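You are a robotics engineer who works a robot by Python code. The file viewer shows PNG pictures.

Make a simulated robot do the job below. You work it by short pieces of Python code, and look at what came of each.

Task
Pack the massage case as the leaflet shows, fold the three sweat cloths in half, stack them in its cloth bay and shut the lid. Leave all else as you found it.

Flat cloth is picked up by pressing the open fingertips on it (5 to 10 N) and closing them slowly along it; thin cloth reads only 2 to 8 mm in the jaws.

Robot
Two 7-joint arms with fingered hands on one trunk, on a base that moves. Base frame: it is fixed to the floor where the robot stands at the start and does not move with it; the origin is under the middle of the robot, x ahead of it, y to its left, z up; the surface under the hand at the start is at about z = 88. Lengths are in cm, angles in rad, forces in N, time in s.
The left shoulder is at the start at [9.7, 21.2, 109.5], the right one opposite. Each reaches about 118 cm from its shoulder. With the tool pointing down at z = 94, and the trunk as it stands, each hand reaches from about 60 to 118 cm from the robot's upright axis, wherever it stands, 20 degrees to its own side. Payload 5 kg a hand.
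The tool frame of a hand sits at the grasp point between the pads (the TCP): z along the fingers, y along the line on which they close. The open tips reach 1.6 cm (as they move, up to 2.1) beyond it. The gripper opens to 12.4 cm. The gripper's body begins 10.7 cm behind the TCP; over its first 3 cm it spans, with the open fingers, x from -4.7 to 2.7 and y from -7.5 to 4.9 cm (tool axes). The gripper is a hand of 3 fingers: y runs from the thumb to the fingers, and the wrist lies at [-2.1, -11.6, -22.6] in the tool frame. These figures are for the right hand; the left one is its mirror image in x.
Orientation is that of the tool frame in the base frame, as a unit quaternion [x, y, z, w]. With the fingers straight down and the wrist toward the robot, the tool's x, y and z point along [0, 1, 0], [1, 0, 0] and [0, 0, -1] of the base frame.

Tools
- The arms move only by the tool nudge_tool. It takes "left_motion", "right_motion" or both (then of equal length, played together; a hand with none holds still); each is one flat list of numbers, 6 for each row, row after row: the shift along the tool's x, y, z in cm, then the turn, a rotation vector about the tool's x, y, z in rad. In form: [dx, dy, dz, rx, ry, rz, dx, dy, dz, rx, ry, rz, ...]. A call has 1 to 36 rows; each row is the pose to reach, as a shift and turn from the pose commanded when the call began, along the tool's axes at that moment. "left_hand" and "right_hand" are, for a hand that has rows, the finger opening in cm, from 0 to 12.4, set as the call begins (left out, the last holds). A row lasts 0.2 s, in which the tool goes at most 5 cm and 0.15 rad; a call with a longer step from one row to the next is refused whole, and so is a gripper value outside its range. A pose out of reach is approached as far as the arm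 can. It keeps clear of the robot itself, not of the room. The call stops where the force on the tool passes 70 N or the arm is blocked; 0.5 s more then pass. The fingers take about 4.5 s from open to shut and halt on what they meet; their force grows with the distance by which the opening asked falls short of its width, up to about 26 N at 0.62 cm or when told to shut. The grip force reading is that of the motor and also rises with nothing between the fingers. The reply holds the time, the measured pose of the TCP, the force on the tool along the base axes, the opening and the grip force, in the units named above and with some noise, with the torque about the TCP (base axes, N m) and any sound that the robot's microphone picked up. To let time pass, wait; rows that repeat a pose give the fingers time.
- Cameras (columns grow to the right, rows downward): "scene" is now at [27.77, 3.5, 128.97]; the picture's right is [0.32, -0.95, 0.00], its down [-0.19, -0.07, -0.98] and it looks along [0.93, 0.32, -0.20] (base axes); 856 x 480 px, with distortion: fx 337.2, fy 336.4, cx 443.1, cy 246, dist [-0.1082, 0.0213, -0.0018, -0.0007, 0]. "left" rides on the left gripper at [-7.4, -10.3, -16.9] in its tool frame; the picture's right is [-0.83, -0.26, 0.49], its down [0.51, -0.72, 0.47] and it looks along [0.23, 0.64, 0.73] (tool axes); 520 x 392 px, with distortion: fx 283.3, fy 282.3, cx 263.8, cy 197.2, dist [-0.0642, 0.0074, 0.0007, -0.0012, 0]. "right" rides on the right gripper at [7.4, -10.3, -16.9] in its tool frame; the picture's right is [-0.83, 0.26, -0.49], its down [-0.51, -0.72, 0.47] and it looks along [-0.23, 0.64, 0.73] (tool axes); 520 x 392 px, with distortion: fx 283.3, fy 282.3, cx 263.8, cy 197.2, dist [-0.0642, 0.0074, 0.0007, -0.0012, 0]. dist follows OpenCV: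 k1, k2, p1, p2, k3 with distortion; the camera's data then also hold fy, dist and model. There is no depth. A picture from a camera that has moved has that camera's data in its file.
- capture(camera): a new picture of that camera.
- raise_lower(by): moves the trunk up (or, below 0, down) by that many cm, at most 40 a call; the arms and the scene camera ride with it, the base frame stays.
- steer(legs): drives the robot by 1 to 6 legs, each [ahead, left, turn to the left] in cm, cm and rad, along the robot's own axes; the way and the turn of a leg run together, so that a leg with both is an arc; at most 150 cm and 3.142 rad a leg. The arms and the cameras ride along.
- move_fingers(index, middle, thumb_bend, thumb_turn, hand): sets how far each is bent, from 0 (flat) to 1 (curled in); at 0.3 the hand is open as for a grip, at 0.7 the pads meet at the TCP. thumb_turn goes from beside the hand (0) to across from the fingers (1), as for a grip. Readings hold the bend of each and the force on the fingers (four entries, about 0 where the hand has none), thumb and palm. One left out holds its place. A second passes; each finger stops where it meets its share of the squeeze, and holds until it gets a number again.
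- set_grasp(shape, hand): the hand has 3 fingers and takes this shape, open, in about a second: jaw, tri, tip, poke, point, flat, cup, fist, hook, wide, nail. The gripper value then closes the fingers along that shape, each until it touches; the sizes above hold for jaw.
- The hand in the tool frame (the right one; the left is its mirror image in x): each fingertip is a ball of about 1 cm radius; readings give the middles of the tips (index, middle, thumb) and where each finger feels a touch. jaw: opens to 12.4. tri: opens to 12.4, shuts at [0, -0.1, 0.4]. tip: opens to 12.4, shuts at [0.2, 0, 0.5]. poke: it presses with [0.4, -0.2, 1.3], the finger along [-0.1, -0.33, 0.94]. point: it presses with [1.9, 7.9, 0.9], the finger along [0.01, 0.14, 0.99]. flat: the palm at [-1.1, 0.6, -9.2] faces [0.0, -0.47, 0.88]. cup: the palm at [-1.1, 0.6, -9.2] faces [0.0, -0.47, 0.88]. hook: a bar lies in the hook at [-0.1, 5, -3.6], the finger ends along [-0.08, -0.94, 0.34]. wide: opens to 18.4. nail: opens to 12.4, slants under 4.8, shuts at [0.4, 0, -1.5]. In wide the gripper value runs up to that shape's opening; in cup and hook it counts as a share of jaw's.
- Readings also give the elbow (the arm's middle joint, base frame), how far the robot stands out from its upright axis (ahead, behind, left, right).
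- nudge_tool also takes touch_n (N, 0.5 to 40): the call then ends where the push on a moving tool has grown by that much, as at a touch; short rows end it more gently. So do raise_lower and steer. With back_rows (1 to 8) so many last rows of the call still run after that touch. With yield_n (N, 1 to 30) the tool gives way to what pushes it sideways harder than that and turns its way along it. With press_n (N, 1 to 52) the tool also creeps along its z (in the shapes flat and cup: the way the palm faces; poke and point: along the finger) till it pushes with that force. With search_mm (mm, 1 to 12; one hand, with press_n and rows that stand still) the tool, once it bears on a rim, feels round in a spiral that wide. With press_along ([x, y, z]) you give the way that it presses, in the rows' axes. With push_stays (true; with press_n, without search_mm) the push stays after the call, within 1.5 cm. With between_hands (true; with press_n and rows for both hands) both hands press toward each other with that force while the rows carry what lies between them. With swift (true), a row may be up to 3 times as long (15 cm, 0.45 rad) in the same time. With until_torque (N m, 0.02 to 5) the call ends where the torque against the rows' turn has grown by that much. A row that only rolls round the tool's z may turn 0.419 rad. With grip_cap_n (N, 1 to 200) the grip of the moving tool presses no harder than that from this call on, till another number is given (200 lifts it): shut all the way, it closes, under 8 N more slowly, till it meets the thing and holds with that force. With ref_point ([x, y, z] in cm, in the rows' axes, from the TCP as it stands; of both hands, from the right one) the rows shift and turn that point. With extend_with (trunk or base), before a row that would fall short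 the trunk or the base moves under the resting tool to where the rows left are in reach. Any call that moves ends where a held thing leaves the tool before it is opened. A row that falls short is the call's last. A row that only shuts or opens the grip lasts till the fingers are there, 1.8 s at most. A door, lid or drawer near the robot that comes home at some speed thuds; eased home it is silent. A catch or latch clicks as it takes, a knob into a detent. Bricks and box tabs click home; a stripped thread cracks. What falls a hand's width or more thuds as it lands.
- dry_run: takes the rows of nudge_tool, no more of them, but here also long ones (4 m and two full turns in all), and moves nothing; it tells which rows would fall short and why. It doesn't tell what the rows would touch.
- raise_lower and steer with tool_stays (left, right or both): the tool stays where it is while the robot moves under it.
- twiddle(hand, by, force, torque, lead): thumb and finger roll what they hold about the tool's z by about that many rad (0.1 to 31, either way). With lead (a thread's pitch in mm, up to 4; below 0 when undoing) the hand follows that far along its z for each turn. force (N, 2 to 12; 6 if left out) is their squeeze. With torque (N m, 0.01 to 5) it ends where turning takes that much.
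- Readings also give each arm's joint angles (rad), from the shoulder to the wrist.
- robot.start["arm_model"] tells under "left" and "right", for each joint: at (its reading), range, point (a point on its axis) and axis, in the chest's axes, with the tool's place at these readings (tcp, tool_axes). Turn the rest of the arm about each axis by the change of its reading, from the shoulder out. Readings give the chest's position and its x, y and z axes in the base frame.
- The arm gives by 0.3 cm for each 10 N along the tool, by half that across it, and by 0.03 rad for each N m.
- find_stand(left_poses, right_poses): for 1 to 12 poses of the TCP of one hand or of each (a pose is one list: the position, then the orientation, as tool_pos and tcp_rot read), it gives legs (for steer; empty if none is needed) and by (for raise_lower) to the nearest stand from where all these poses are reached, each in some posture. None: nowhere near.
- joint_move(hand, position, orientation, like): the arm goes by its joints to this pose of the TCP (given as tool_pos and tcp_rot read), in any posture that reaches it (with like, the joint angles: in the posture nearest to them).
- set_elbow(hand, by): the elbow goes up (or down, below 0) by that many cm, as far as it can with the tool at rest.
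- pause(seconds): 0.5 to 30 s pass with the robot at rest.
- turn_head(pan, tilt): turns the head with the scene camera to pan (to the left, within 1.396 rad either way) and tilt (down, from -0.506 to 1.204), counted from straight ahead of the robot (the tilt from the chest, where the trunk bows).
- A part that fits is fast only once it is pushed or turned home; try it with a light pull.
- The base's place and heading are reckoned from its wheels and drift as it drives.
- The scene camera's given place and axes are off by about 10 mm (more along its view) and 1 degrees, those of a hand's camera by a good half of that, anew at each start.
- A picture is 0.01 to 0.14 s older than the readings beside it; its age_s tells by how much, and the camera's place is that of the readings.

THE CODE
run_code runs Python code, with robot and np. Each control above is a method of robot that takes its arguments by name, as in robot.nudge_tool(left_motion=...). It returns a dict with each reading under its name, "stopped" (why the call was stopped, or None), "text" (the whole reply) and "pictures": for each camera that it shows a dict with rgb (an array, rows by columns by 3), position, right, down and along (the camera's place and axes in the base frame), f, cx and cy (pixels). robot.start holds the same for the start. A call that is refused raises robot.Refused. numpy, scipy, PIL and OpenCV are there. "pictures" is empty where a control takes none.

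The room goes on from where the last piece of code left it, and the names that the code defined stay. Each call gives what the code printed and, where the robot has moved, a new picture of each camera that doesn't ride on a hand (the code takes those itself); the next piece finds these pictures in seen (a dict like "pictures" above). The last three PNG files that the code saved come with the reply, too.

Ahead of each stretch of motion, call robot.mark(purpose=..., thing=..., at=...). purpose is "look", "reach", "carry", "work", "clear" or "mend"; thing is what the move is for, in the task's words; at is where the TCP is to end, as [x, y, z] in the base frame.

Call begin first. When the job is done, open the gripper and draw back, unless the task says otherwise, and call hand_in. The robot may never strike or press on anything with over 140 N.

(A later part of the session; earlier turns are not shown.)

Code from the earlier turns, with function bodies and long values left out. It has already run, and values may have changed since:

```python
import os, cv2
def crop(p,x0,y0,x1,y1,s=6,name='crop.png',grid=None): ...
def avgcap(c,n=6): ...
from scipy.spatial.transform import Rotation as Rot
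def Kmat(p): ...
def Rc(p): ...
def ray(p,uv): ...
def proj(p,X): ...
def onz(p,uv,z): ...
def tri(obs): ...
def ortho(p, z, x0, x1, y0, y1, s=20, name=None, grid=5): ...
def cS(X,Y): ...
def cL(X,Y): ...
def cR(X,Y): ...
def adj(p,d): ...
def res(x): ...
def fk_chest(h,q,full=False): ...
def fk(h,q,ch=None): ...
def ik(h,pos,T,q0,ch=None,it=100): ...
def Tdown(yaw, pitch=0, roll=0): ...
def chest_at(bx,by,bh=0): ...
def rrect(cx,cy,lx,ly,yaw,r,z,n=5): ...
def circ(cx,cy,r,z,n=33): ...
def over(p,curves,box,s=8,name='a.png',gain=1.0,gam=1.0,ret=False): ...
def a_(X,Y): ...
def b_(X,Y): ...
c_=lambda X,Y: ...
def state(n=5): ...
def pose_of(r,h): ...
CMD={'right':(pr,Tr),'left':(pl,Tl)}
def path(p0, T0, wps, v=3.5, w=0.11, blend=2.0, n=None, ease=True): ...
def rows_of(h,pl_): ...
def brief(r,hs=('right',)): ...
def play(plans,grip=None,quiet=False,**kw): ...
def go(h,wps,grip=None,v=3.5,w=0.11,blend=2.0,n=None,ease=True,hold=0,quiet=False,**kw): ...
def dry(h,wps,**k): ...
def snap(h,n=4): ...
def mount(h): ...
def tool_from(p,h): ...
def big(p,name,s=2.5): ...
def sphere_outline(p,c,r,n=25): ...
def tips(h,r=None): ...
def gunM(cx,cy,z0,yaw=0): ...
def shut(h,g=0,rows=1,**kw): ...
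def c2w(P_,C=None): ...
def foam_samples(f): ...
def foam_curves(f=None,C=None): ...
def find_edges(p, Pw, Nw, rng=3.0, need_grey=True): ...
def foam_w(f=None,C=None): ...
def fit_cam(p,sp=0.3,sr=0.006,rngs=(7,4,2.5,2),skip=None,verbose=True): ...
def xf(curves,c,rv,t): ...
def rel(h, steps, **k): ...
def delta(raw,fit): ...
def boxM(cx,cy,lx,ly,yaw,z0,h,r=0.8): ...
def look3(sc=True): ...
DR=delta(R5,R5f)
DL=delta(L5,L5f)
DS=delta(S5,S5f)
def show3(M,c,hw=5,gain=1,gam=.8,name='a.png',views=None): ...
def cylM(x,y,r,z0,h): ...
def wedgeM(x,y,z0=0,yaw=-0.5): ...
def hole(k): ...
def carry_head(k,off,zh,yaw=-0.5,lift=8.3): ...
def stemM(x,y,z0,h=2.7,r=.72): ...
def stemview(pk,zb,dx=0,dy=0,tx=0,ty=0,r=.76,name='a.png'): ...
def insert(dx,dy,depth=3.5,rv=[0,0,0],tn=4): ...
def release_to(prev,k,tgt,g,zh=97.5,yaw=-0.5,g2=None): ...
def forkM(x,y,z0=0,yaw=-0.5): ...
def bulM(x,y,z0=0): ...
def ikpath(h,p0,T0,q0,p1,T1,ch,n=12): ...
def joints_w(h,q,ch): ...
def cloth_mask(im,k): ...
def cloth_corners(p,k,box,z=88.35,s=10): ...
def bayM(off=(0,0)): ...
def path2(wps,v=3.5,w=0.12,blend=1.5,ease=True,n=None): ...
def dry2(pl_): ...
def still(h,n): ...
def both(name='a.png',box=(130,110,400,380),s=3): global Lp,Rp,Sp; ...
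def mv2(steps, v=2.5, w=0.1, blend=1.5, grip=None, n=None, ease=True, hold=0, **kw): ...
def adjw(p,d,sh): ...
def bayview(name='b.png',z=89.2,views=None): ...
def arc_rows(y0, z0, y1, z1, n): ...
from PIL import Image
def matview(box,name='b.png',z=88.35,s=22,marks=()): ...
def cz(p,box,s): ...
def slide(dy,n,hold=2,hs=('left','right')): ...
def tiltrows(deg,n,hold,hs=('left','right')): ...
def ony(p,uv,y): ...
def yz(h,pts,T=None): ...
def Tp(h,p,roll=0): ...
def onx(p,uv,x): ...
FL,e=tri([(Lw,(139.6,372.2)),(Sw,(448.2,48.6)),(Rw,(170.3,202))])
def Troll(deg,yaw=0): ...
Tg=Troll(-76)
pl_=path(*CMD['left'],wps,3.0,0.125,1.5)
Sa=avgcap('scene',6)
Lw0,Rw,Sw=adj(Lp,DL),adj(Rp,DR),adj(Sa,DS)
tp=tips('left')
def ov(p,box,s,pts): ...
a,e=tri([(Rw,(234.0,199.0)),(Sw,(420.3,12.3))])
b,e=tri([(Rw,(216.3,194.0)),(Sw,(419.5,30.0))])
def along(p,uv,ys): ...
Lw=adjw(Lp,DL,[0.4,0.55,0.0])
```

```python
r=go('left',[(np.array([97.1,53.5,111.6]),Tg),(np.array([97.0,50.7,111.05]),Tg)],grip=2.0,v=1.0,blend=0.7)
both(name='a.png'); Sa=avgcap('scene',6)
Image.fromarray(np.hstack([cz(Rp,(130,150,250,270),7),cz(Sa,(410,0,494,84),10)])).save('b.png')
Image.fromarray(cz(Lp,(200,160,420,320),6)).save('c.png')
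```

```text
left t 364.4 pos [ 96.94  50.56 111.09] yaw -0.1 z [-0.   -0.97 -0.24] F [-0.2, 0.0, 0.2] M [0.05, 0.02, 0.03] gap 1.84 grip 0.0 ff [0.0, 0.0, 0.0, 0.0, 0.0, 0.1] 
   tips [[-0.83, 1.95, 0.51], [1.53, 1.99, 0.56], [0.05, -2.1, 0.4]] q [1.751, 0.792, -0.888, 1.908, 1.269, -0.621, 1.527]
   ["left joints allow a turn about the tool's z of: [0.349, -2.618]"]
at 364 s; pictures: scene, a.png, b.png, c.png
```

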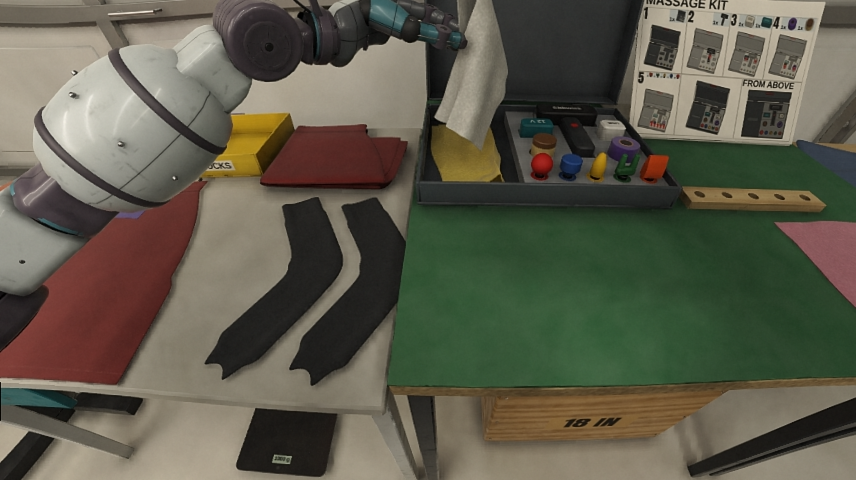

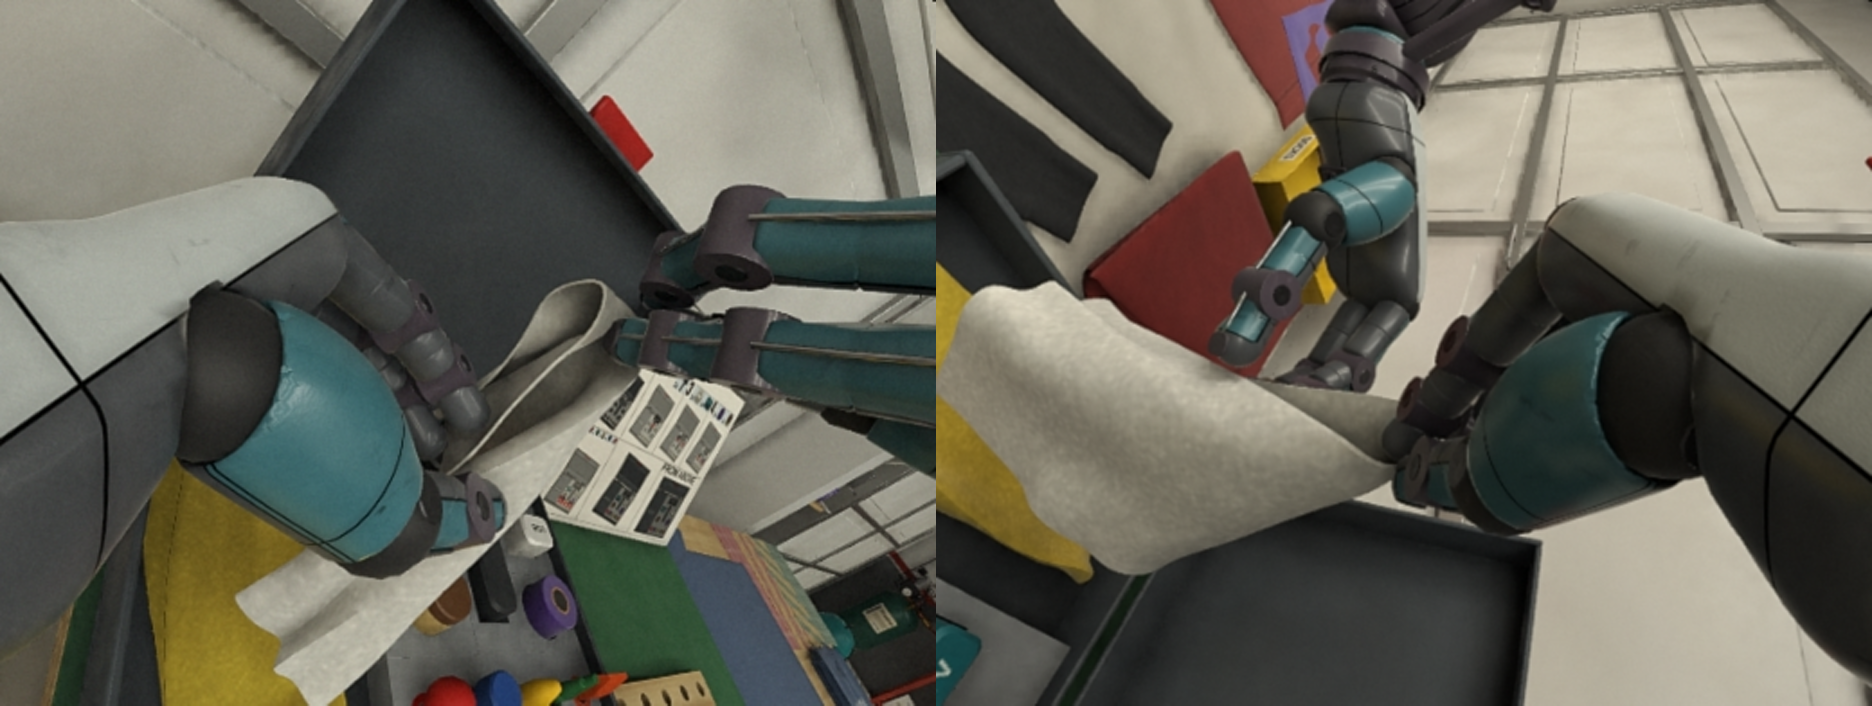

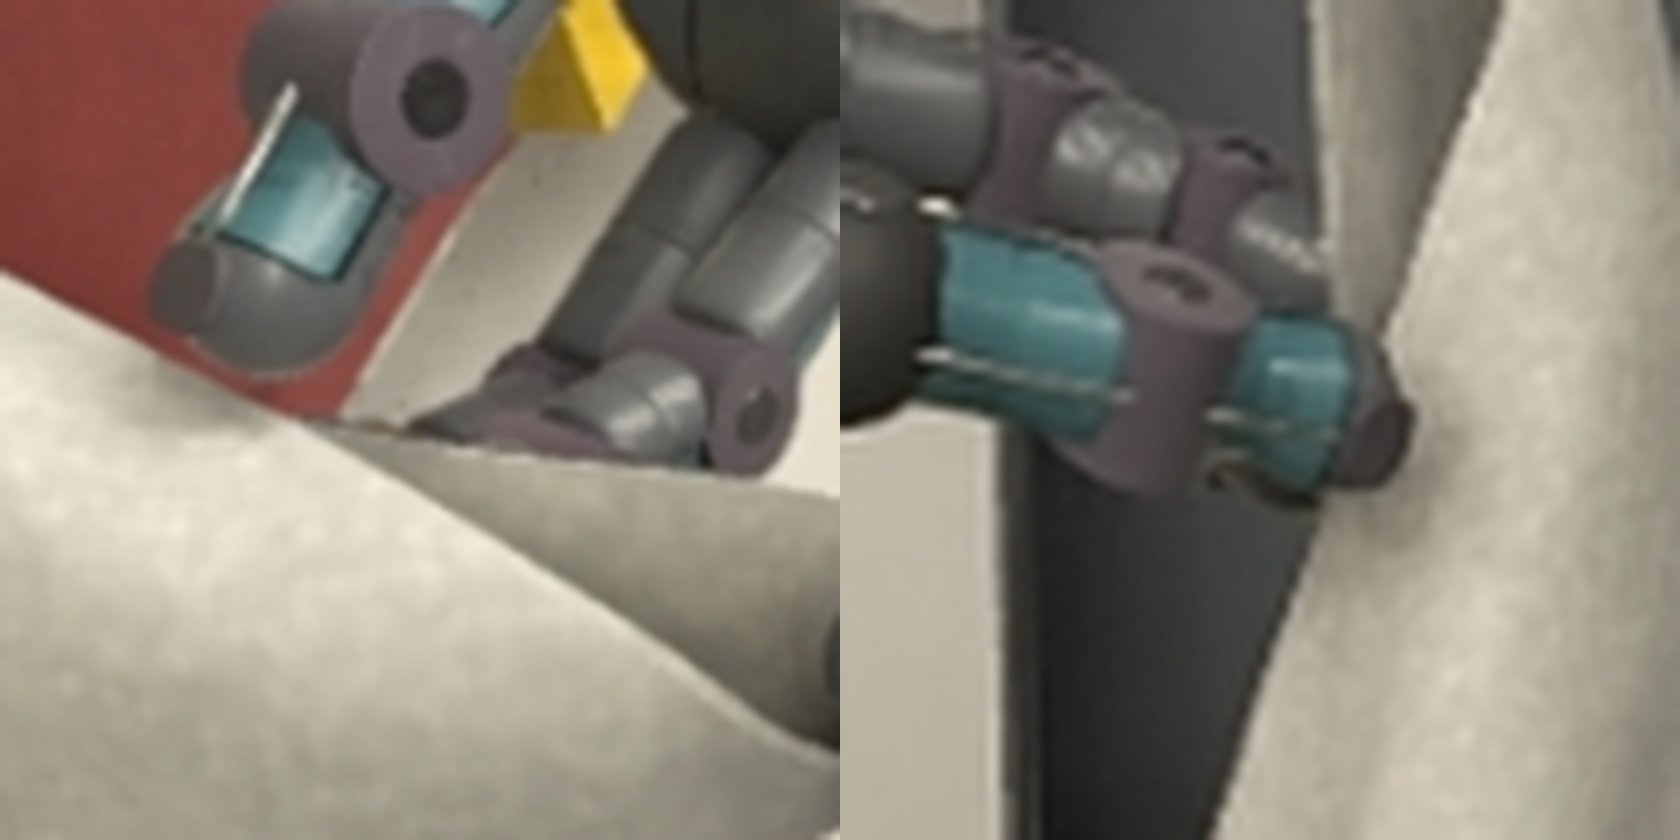

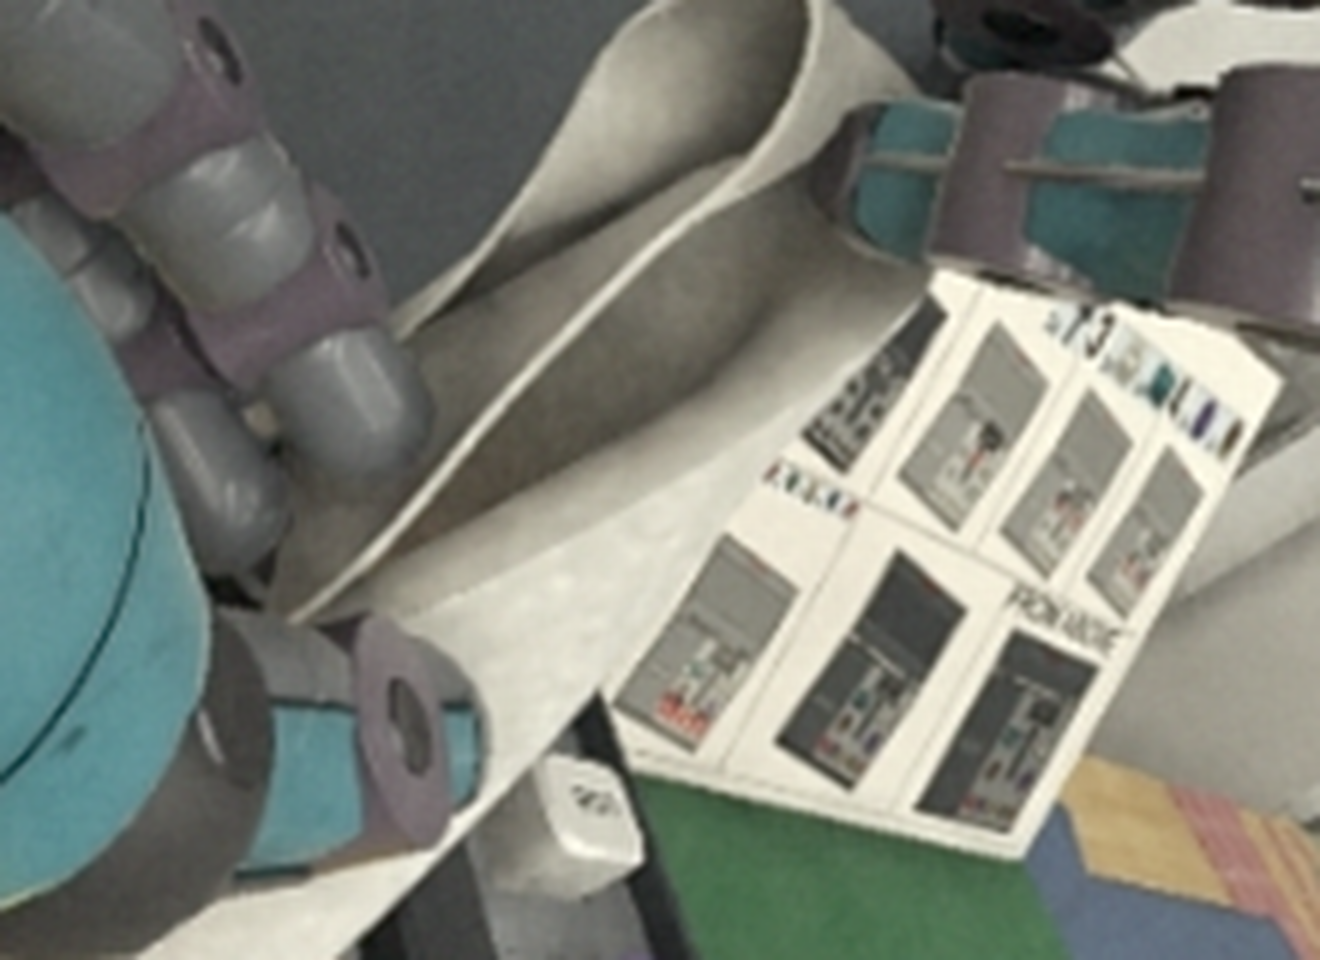

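```python
Tg2=Troll(-76,20)
r=go('left',[(np.array([98.15,51.05,111.05]),Tg2)],grip=1.35,v=1.0,w=0.07,hold=3)
both(name='a.png'); Sa=avgcap('scene',6)
Image.fromarray(np.hstack([cz(Rp,(130,150,250,270),7),cz(Sa,(410,0,494,84),10)])).save('b.png')
Image.fromarray(cz(Lp,(200,160,420,320),6)).save('c.png')
```

```text
left t 366.5 pos [ 98.19  51.13 111.  ] yaw 19.9 z [ 0.33 -0.91 -0.25] F [-0.7, 0.0, 0.2] M [0.04, 0.01, 0.08] gap 1.33 grip 0.1 ff [0.0, 0.0, 0.0, 0.0, 0.0, 0.1] 
   tips [[-1.01, 1.67, 0.46], [1.5, 1.66, 0.44], [0.01, -1.76, 0.3]] q [1.677, 0.728, -0.82, 2.058, 0.625, -0.902, 2.084]
  STOPPED: stopped in row 10 (left hand): the held thing left the tool; the commanded pose is now the measured one
   ["left joints allow a turn about the tool's z of: [6.283, -1.745]", 'stopped in row 10 (left hand): the held thing left the tool; the commanded pose is now the measured one']
at 367 s; pictures: scene, a.png, b.png, c.png
```

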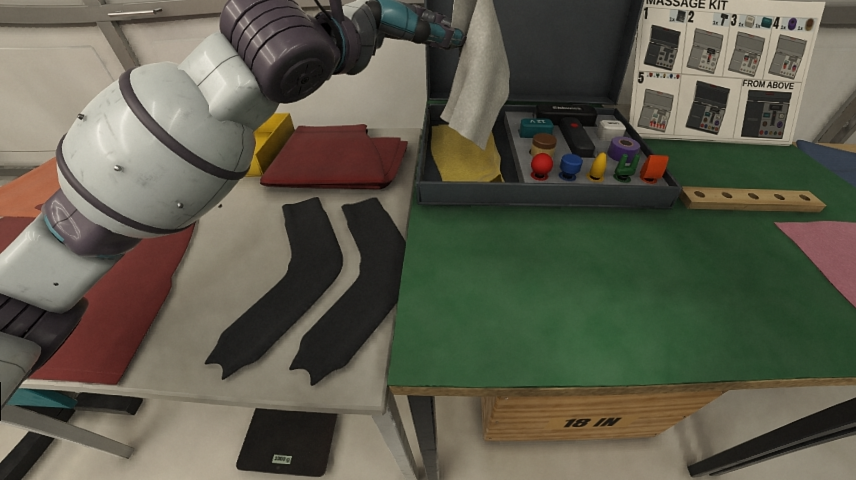

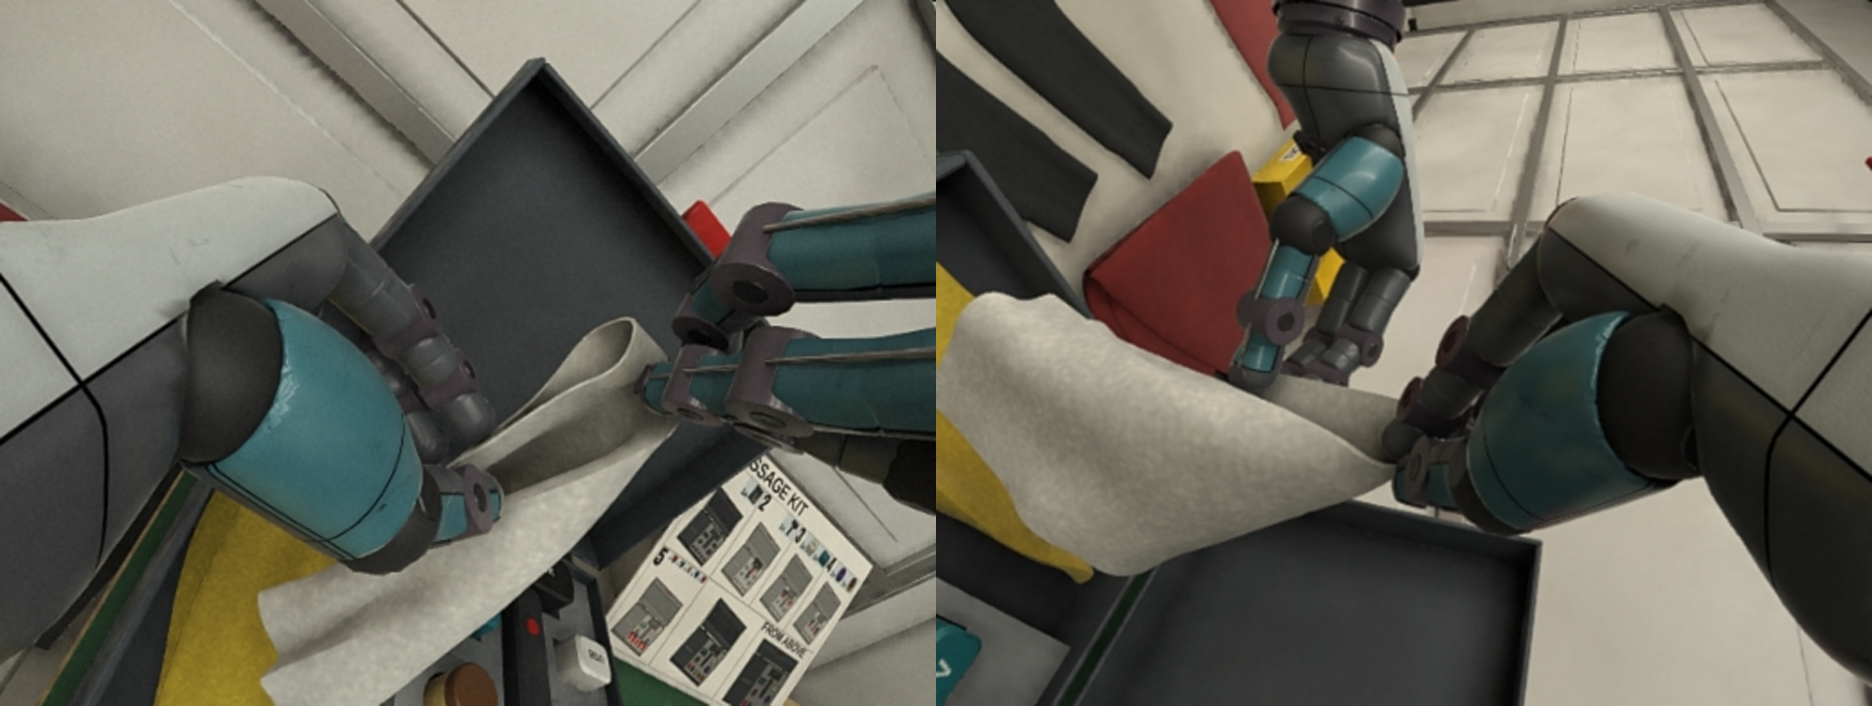

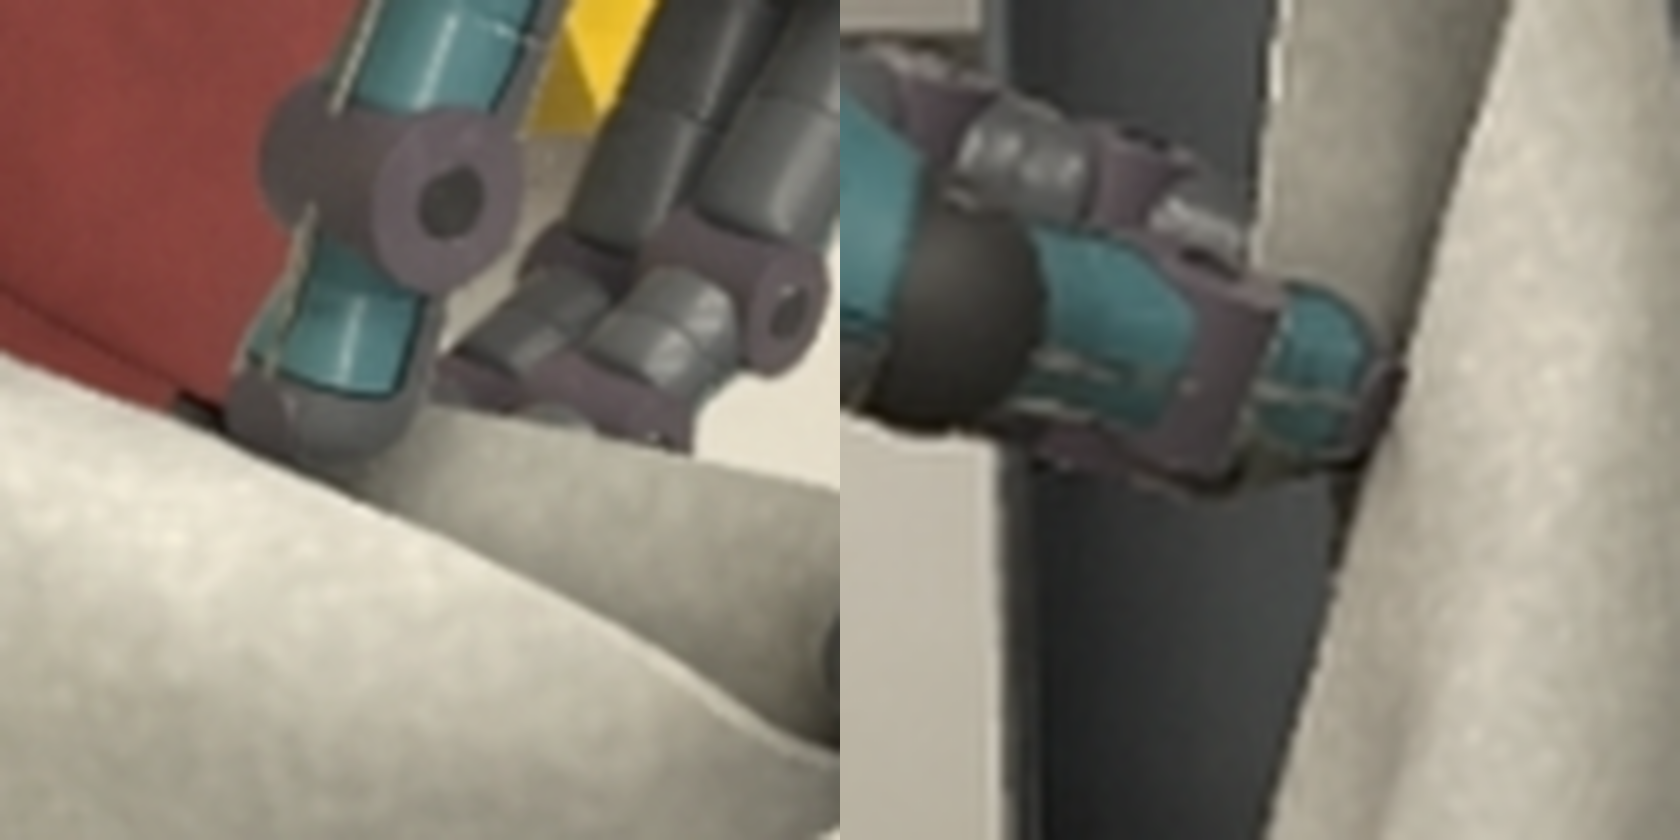

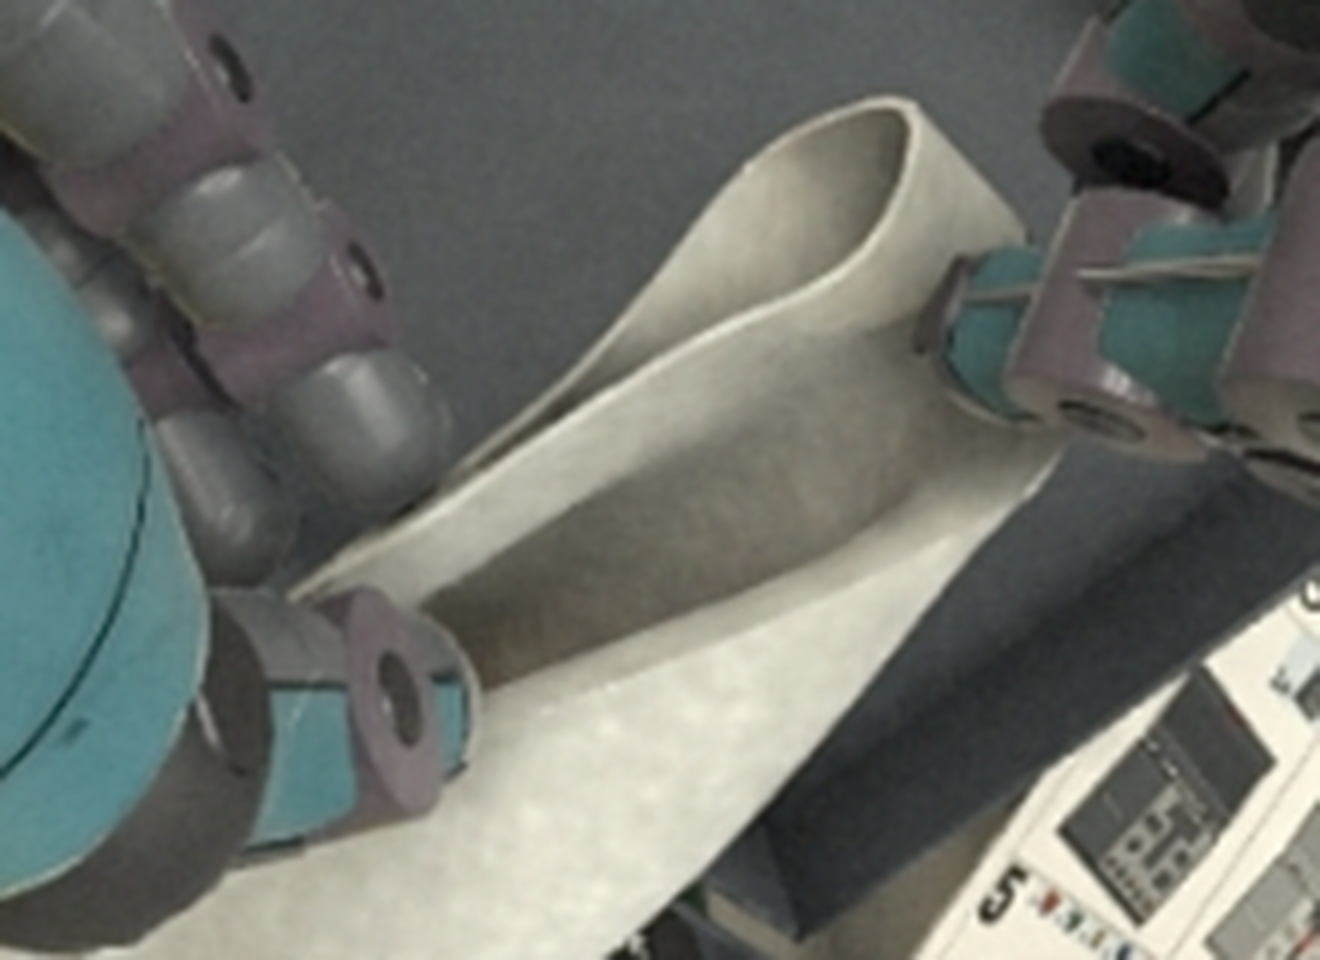

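```python
p0,T0=CMD['left']; a_=T0[:,2]; c_=T0[:,1]
r=play({'left':[(p0+(0.3*a_+0.2*c_)*min(1,(k+1)/2),T0) for k in range(6)]},grip=0)
r=go('left',[(CMD['left'][0]+np.array([-0.8,3.0,0.6]),None)],v=1.0)
both(name='a.png'); Sa=avgcap('scene',6)
Image.fromarray(np.hstack([cz(Rp,(130,130,250,250),7),cz(Sa,(400,0,484,84),10)])).save('b.png')
Image.fromarray(cz(Lp,(200,160,420,320),6)).save('c.png')
```

```text
left t 369.1 pos [ 98.53  51.18 110.98] yaw 19.7 z [ 0.33 -0.91 -0.24] F [18.8, -2.4, 1.4] M [0.71, 0.42, 0.2] gap 0.0 grip 20.0 ff [0.0, 0.0, 0.1, 0.0, 0.1, 0.0] 
   tips [[-0.44, 0.54, 0.5], [1.43, -0.02, 0.41], [0.23, -0.98, 0.39]] q [1.681, 0.724, -0.822, 2.047, 0.632, -0.895, 2.073]
   ["left joints allow a turn about the tool's z of: [6.283, -1.745]"]
left t 371.0 pos [ 97.67  53.87 111.59] yaw 19.9 z [ 0.33 -0.91 -0.24] F [0.4, -2.6, 3.2] M [0.0, 0.02, 0.1] gap 0.0 grip 20.0 ff [0.0, 0.0, 0.0, 0.0, 0.0, 0.0] 
   tips [[-0.48, 0.33, 0.39], [1.52, 0.09, 0.47], [0.31, -1.08, 0.41]] q [1.665, 0.782, -0.789, 2.075, 0.679, -0.883, 2.058]
   ["left joints allow a turn about the tool's z of: [6.283, -1.745]"]
at 374 s; pictures: scene, a.png, b.png, c.png
```

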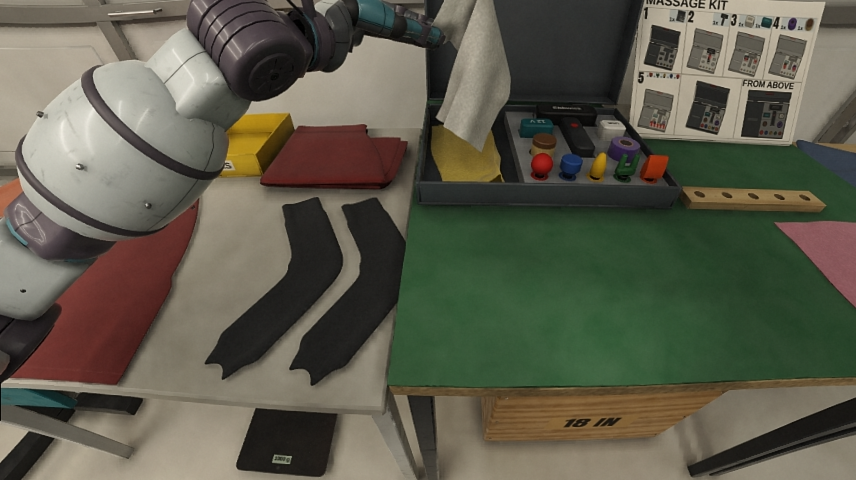

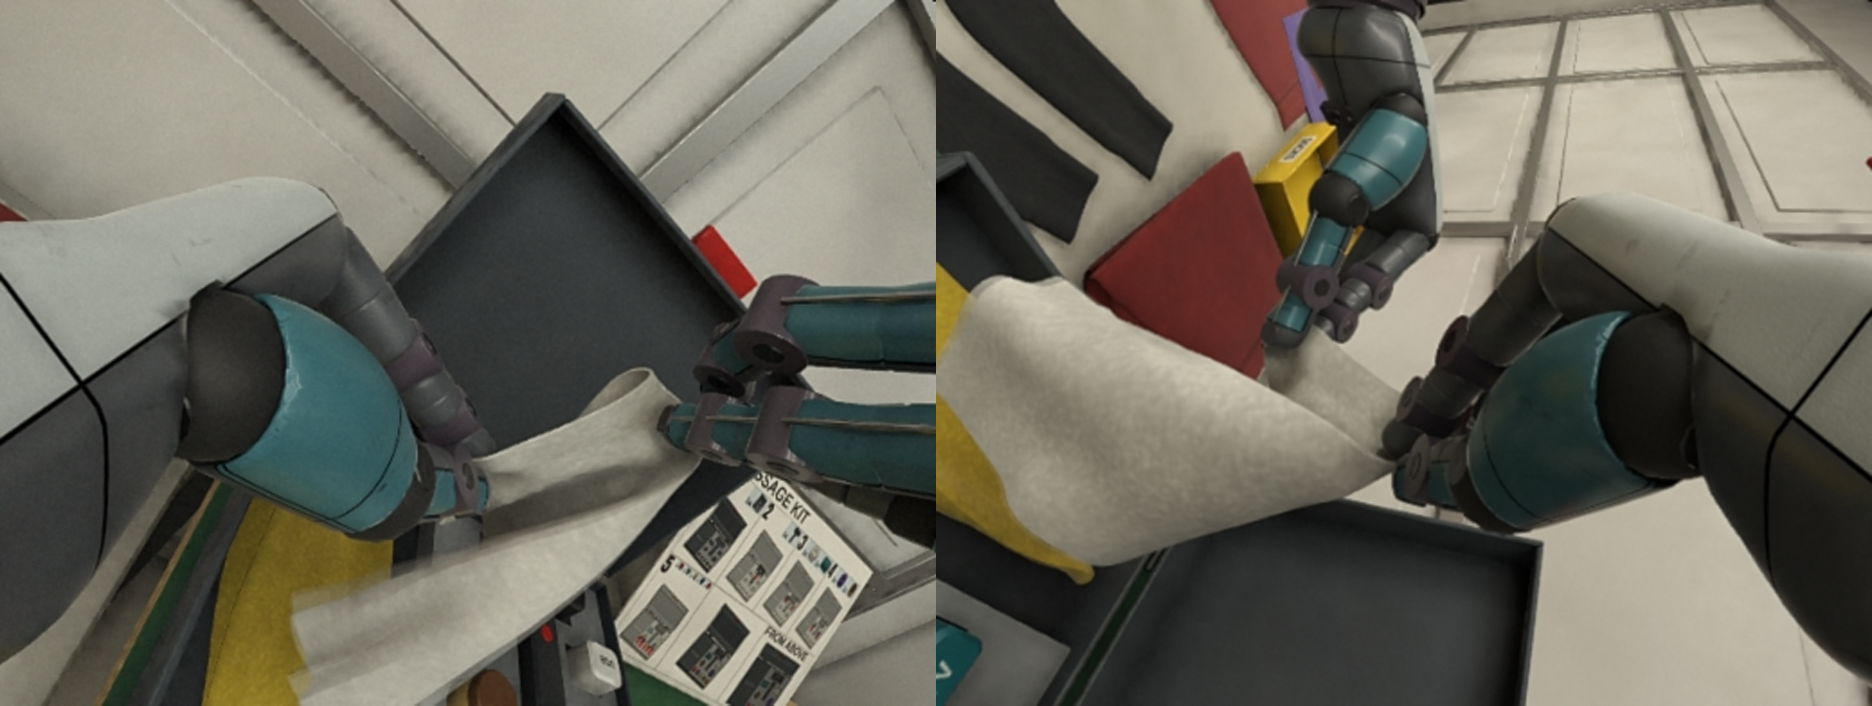

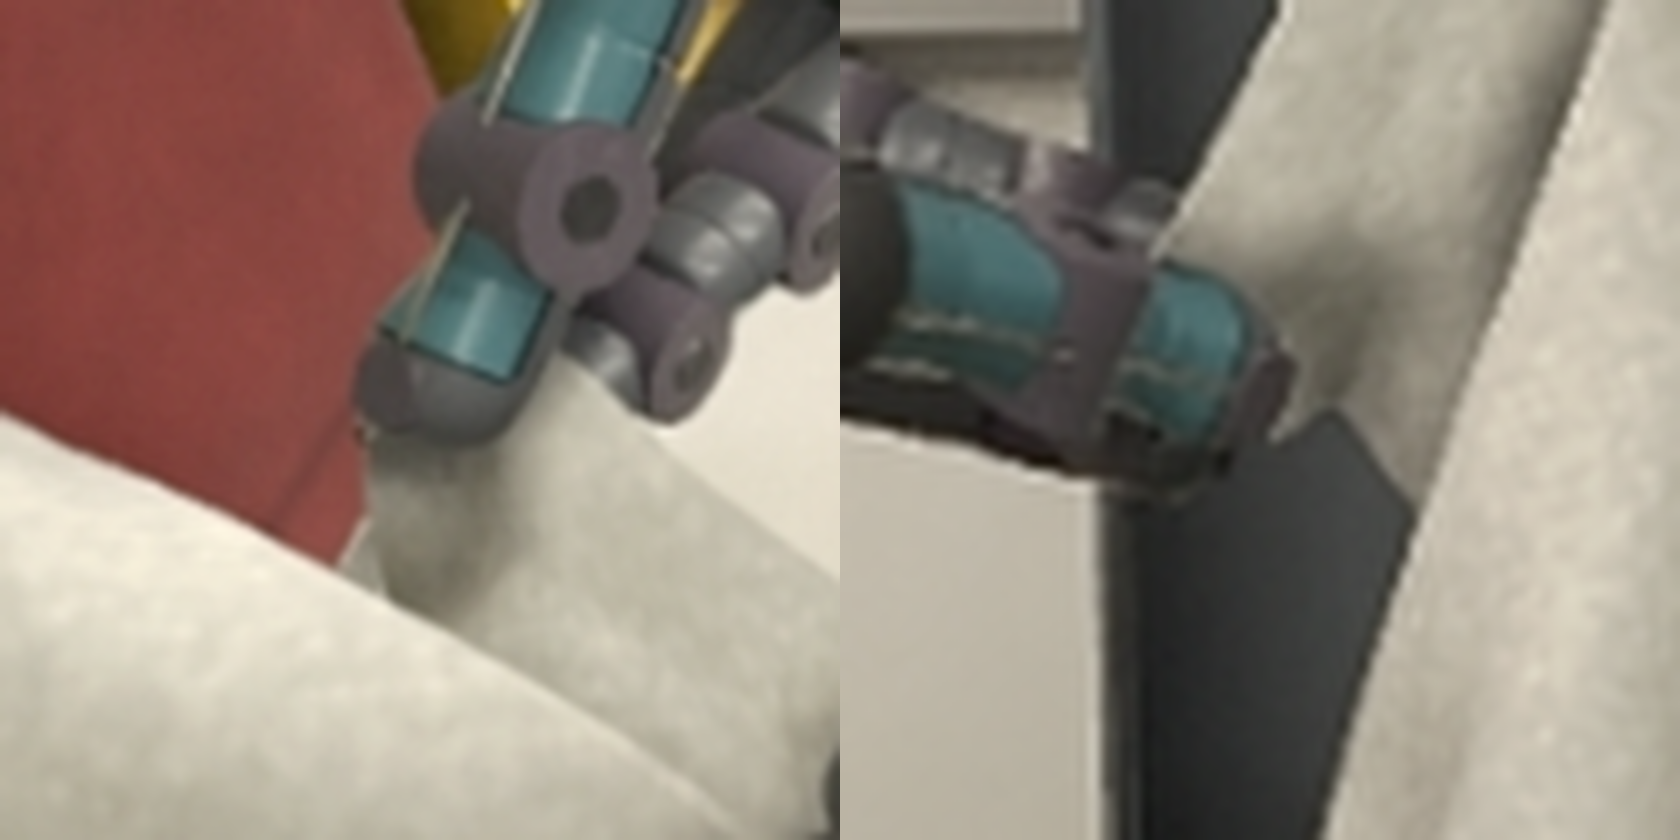

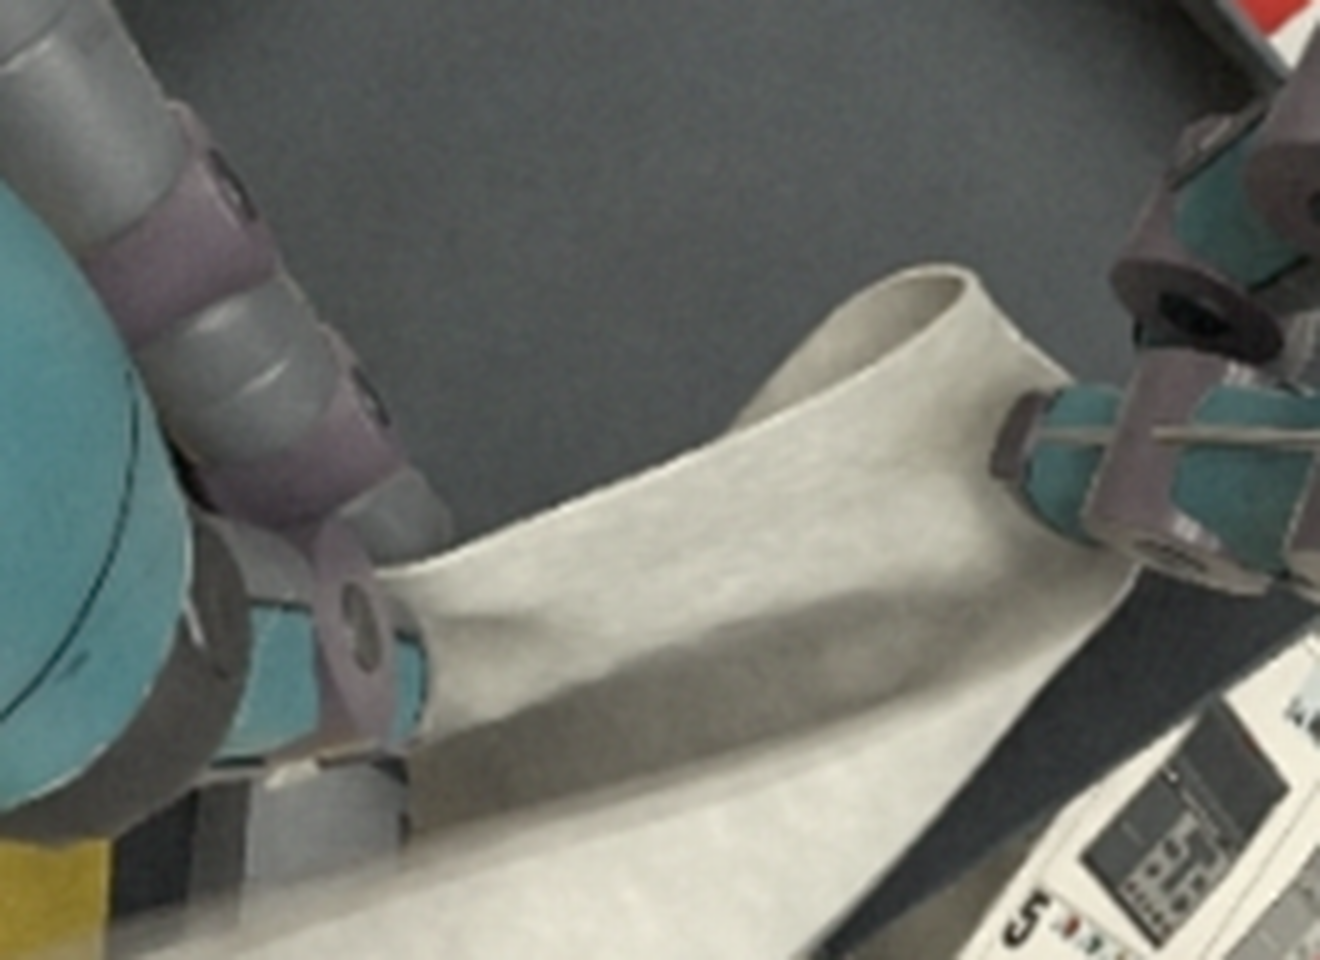

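```python
robot.mark(purpose='mend',thing='grey sweat cloth (hang it from the corner)',at=[96.0,50.0,126.5])
wpsA={'left':[(np.array([100.0,53.3,115.5]),None),(np.array([101.8,52.8,124.5]),None)],
      'right':[(np.array([97.4,46.0,120.0]),None),(np.array([97.4,46.0,120.5]),None)]}
plA=path2(wpsA,v=2.0,blend=1.5)
for a,b in zip(plA['left'],plA['right']): print(np.linalg.norm(a[0]-b[0]).round(1),end=' ')
pr,Tr=plA['right'][-1]; plq,Tl=plA['left'][-1]
plB=path(pr,Tr,[(pr+np.array([-5,-2.5,2.0]),None),(np.array([84,38,112.0]),Tp('right',65)),(np.array([82,41,105.0]),Tp('right',78))],3.0,0.12,2.0)
Tmid=Rot.from_euler('y',-15,degrees=True).as_matrix()@Troll(-30,-35)
plC=path(plq,Tl,[(np.array([100,51.5,126.5]),Troll(-62,0)),(np.array([98,50.5,126.5]),Tmid),(np.array([96,50,126.5]),Tp('left',58))],3.0,0.125,1.5)
dry2({'right':plA['right']+plB})
dry2({'left':plA['left']+plC})
```

```text
10.5 9.7 8.6 7.9 7.5 7.6 8.1 8.6 9.0 21 right hand would fall short: row 20, 21 (row 20: joint 4 at its end (1 is at the shoulder); short by 0.7 cm and 0.017 rad; the last pose is in reach with the trunk moved by 5.0 cm; with extend_with the robot looks for a place from which the rows are in reach)
right fingertips at the last pose, as now bent (base frame): [[82.5, 41.9, 103.8], [82.6, 41.1, 106.3], [82.4, 40.5, 104.9]]
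35 every row is in reach
left fingertips at the last pose, as now bent (base frame): [[96.1, 49.8, 125.9], [97.2, 50.0, 127.5], [96.5, 51.2, 126.6]]
at 374 s; pictures: scene
```

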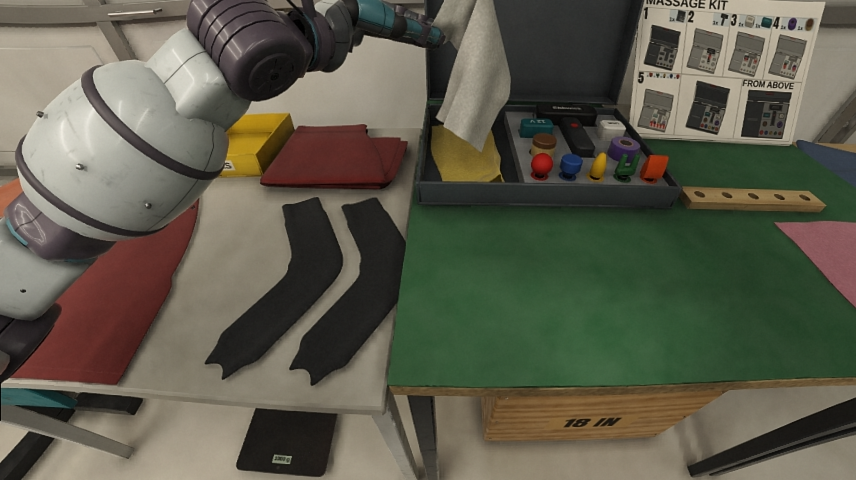

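```python
plB=path(pr,Tr,[(pr+np.array([-4,-3,1.5]),None),(np.array([88,36,113.0]),Tp('right',62)),(np.array([87,35,107.0]),Tp('right',72))],3.0,0.12,2.0)
plC=path(plq,Tl,[(np.array([102,51.5,126.5]),Troll(-62,0)),(np.array([102,50,126.5]),Tmid),(np.array([102,48.5,126.5]),Tp('left',58))],3.0,0.125,1.5)
dry2({'right':plA['right']+plB}); dry2({'left':plA['left']+plC})
r=play(plA)
if not r['stopped']:
    r=play({'right':still('right',4)},grip=2.6)
    plB=path(*CMD['right'],[(pr+np.array([-4,-3,1.5]),None),(np.array([88,36,113.0]),Tp('right',62)),(np.array([87,35,107.0]),Tp('right',72))],3.0,0.12,2.0)
    plC=[CMD['left']]*4+path(*CMD['left'],[(np.array([102,51.5,126.5]),Troll(-62,0)),(np.array([102,50,126.5]),Tmid),(np.array([102,48.5,126.5]),Tp('left',58))],3.0,0.125,1.5)
    plB+=[plB[-1]]*(len(plC)-len(plB))
    r=play({'left':plC,'right':plB})
both(name='a.png'); Sa=avgcap('scene',6)
Image.fromarray(cz(Sa,(390,0,570,200),5)).save('b.png')
```

```text
20 every row is in reach
right fingertips at the last pose, as now bent (base frame): [[87.4, 35.9, 105.8], [87.8, 35.1, 108.3], [87.4, 34.5, 106.9]]
35 every row is in reach
left fingertips at the last pose, as now bent (base frame): [[102.1, 48.3, 125.9], [103.2, 48.5, 127.5], [102.5, 49.7, 126.6]]
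left t 376.4 pos [101.76  52.82 124.59] yaw 19.9 z [ 0.33 -0.91 -0.24] F [-0.3, -0.2, -0.4] M [0.01, -0.04, 0.04] gap 0.0 grip 19.5 ff [0.0, 0.0, 0.0, 0.0, 0.0, 0.0] 
   tips [[-0.53, 0.21, 0.43], [1.58, 0.19, 0.44], [0.31, -1.08, 0.41]] q [1.923, 0.682, -0.798, 1.89, 0.862, -0.983, 1.963]
right t 376.4 pos [ 97.41  46.02 120.53] yaw 90.2 z [ 0.74  0.01 -0.67] F [0.3, -0.3, -0.9] M [0.12, -0.05, 0.07] gap 0.0 grip 20.0 ff [0.1, 0.0, 0.0, 0.0, 0.0, 0.0] 
   tips [[0.88, 0.5, 0.57], [-1.52, 0.19, 0.4], [-0.03, -0.46, 0.31]] q [2.344, 0.744, -1.169, 1.808, 1.496, -1.066, -0.723]
   ["left joints allow a turn about the tool's z of: [6.283, -1.745]", "right joints allow a turn about the tool's z of: [2.269, -2.793]"]
right t 378.6 pos [ 97.41  46.03 120.52] yaw 90.2 z [ 0.74  0.01 -0.67] F [0.5, -0.4, -0.8] M [0.12, -0.03, 0.08] gap 2.67 grip 0.0 ff [0.0, 0.0, 0.1, 0.0, 0.1, 0.1] 
   tips [[0.89, 2.22, 0.56], [-1.44, 2.31, 0.58], [0.03, -2.4, 0.35]] q [2.344, 0.744, -1.171, 1.808, 1.496, -1.066, -0.721]
   ["right joints allow a turn about the tool's z of: [2.269, -2.793]"]
left t 385.5 pos [102.05  48.47 126.41] yaw -90.1 z [ 0.85 -0.   -0.53] F [-0.5, -0.2, -0.4] M [-0.02, -0.05, 0.08] gap 0.0 grip 19.9 ff [0.1, 0.1, 0.0, 0.0, 0.1, 0.1] 
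   tips [[-0.52, 0.11, 0.4], [1.58, 0.39, 0.61], [0.73, -0.83, 0.3]] q [2.302, 0.538, -1.051, 1.693, 1.236, -1.108, -0.721]
right t 385.5 pos [ 86.99  34.97 106.96] yaw 89.8 z [ 0.95 -0.   -0.31] F [0.5, -0.8, -0.8] M [0.13, -0.07, 0.16] gap 2.67 grip 0.1 ff [0.0, 0.1, 0.0, 0.1, 0.0, 0.1] 
   tips [[0.89, 2.22, 0.56], [-1.44, 2.31, 0.58], [0.03, -2.4, 0.35]] q [1.976, 1.239, -1.162, 2.372, 0.874, -0.627, -0.562]
   ["left joints allow a turn about the tool's z of: [2.793, -2.967]", "right joints allow a turn about the tool's z of: [3.84, -3.84]"]
at 391 s; pictures: scene, a.png, b.png
```

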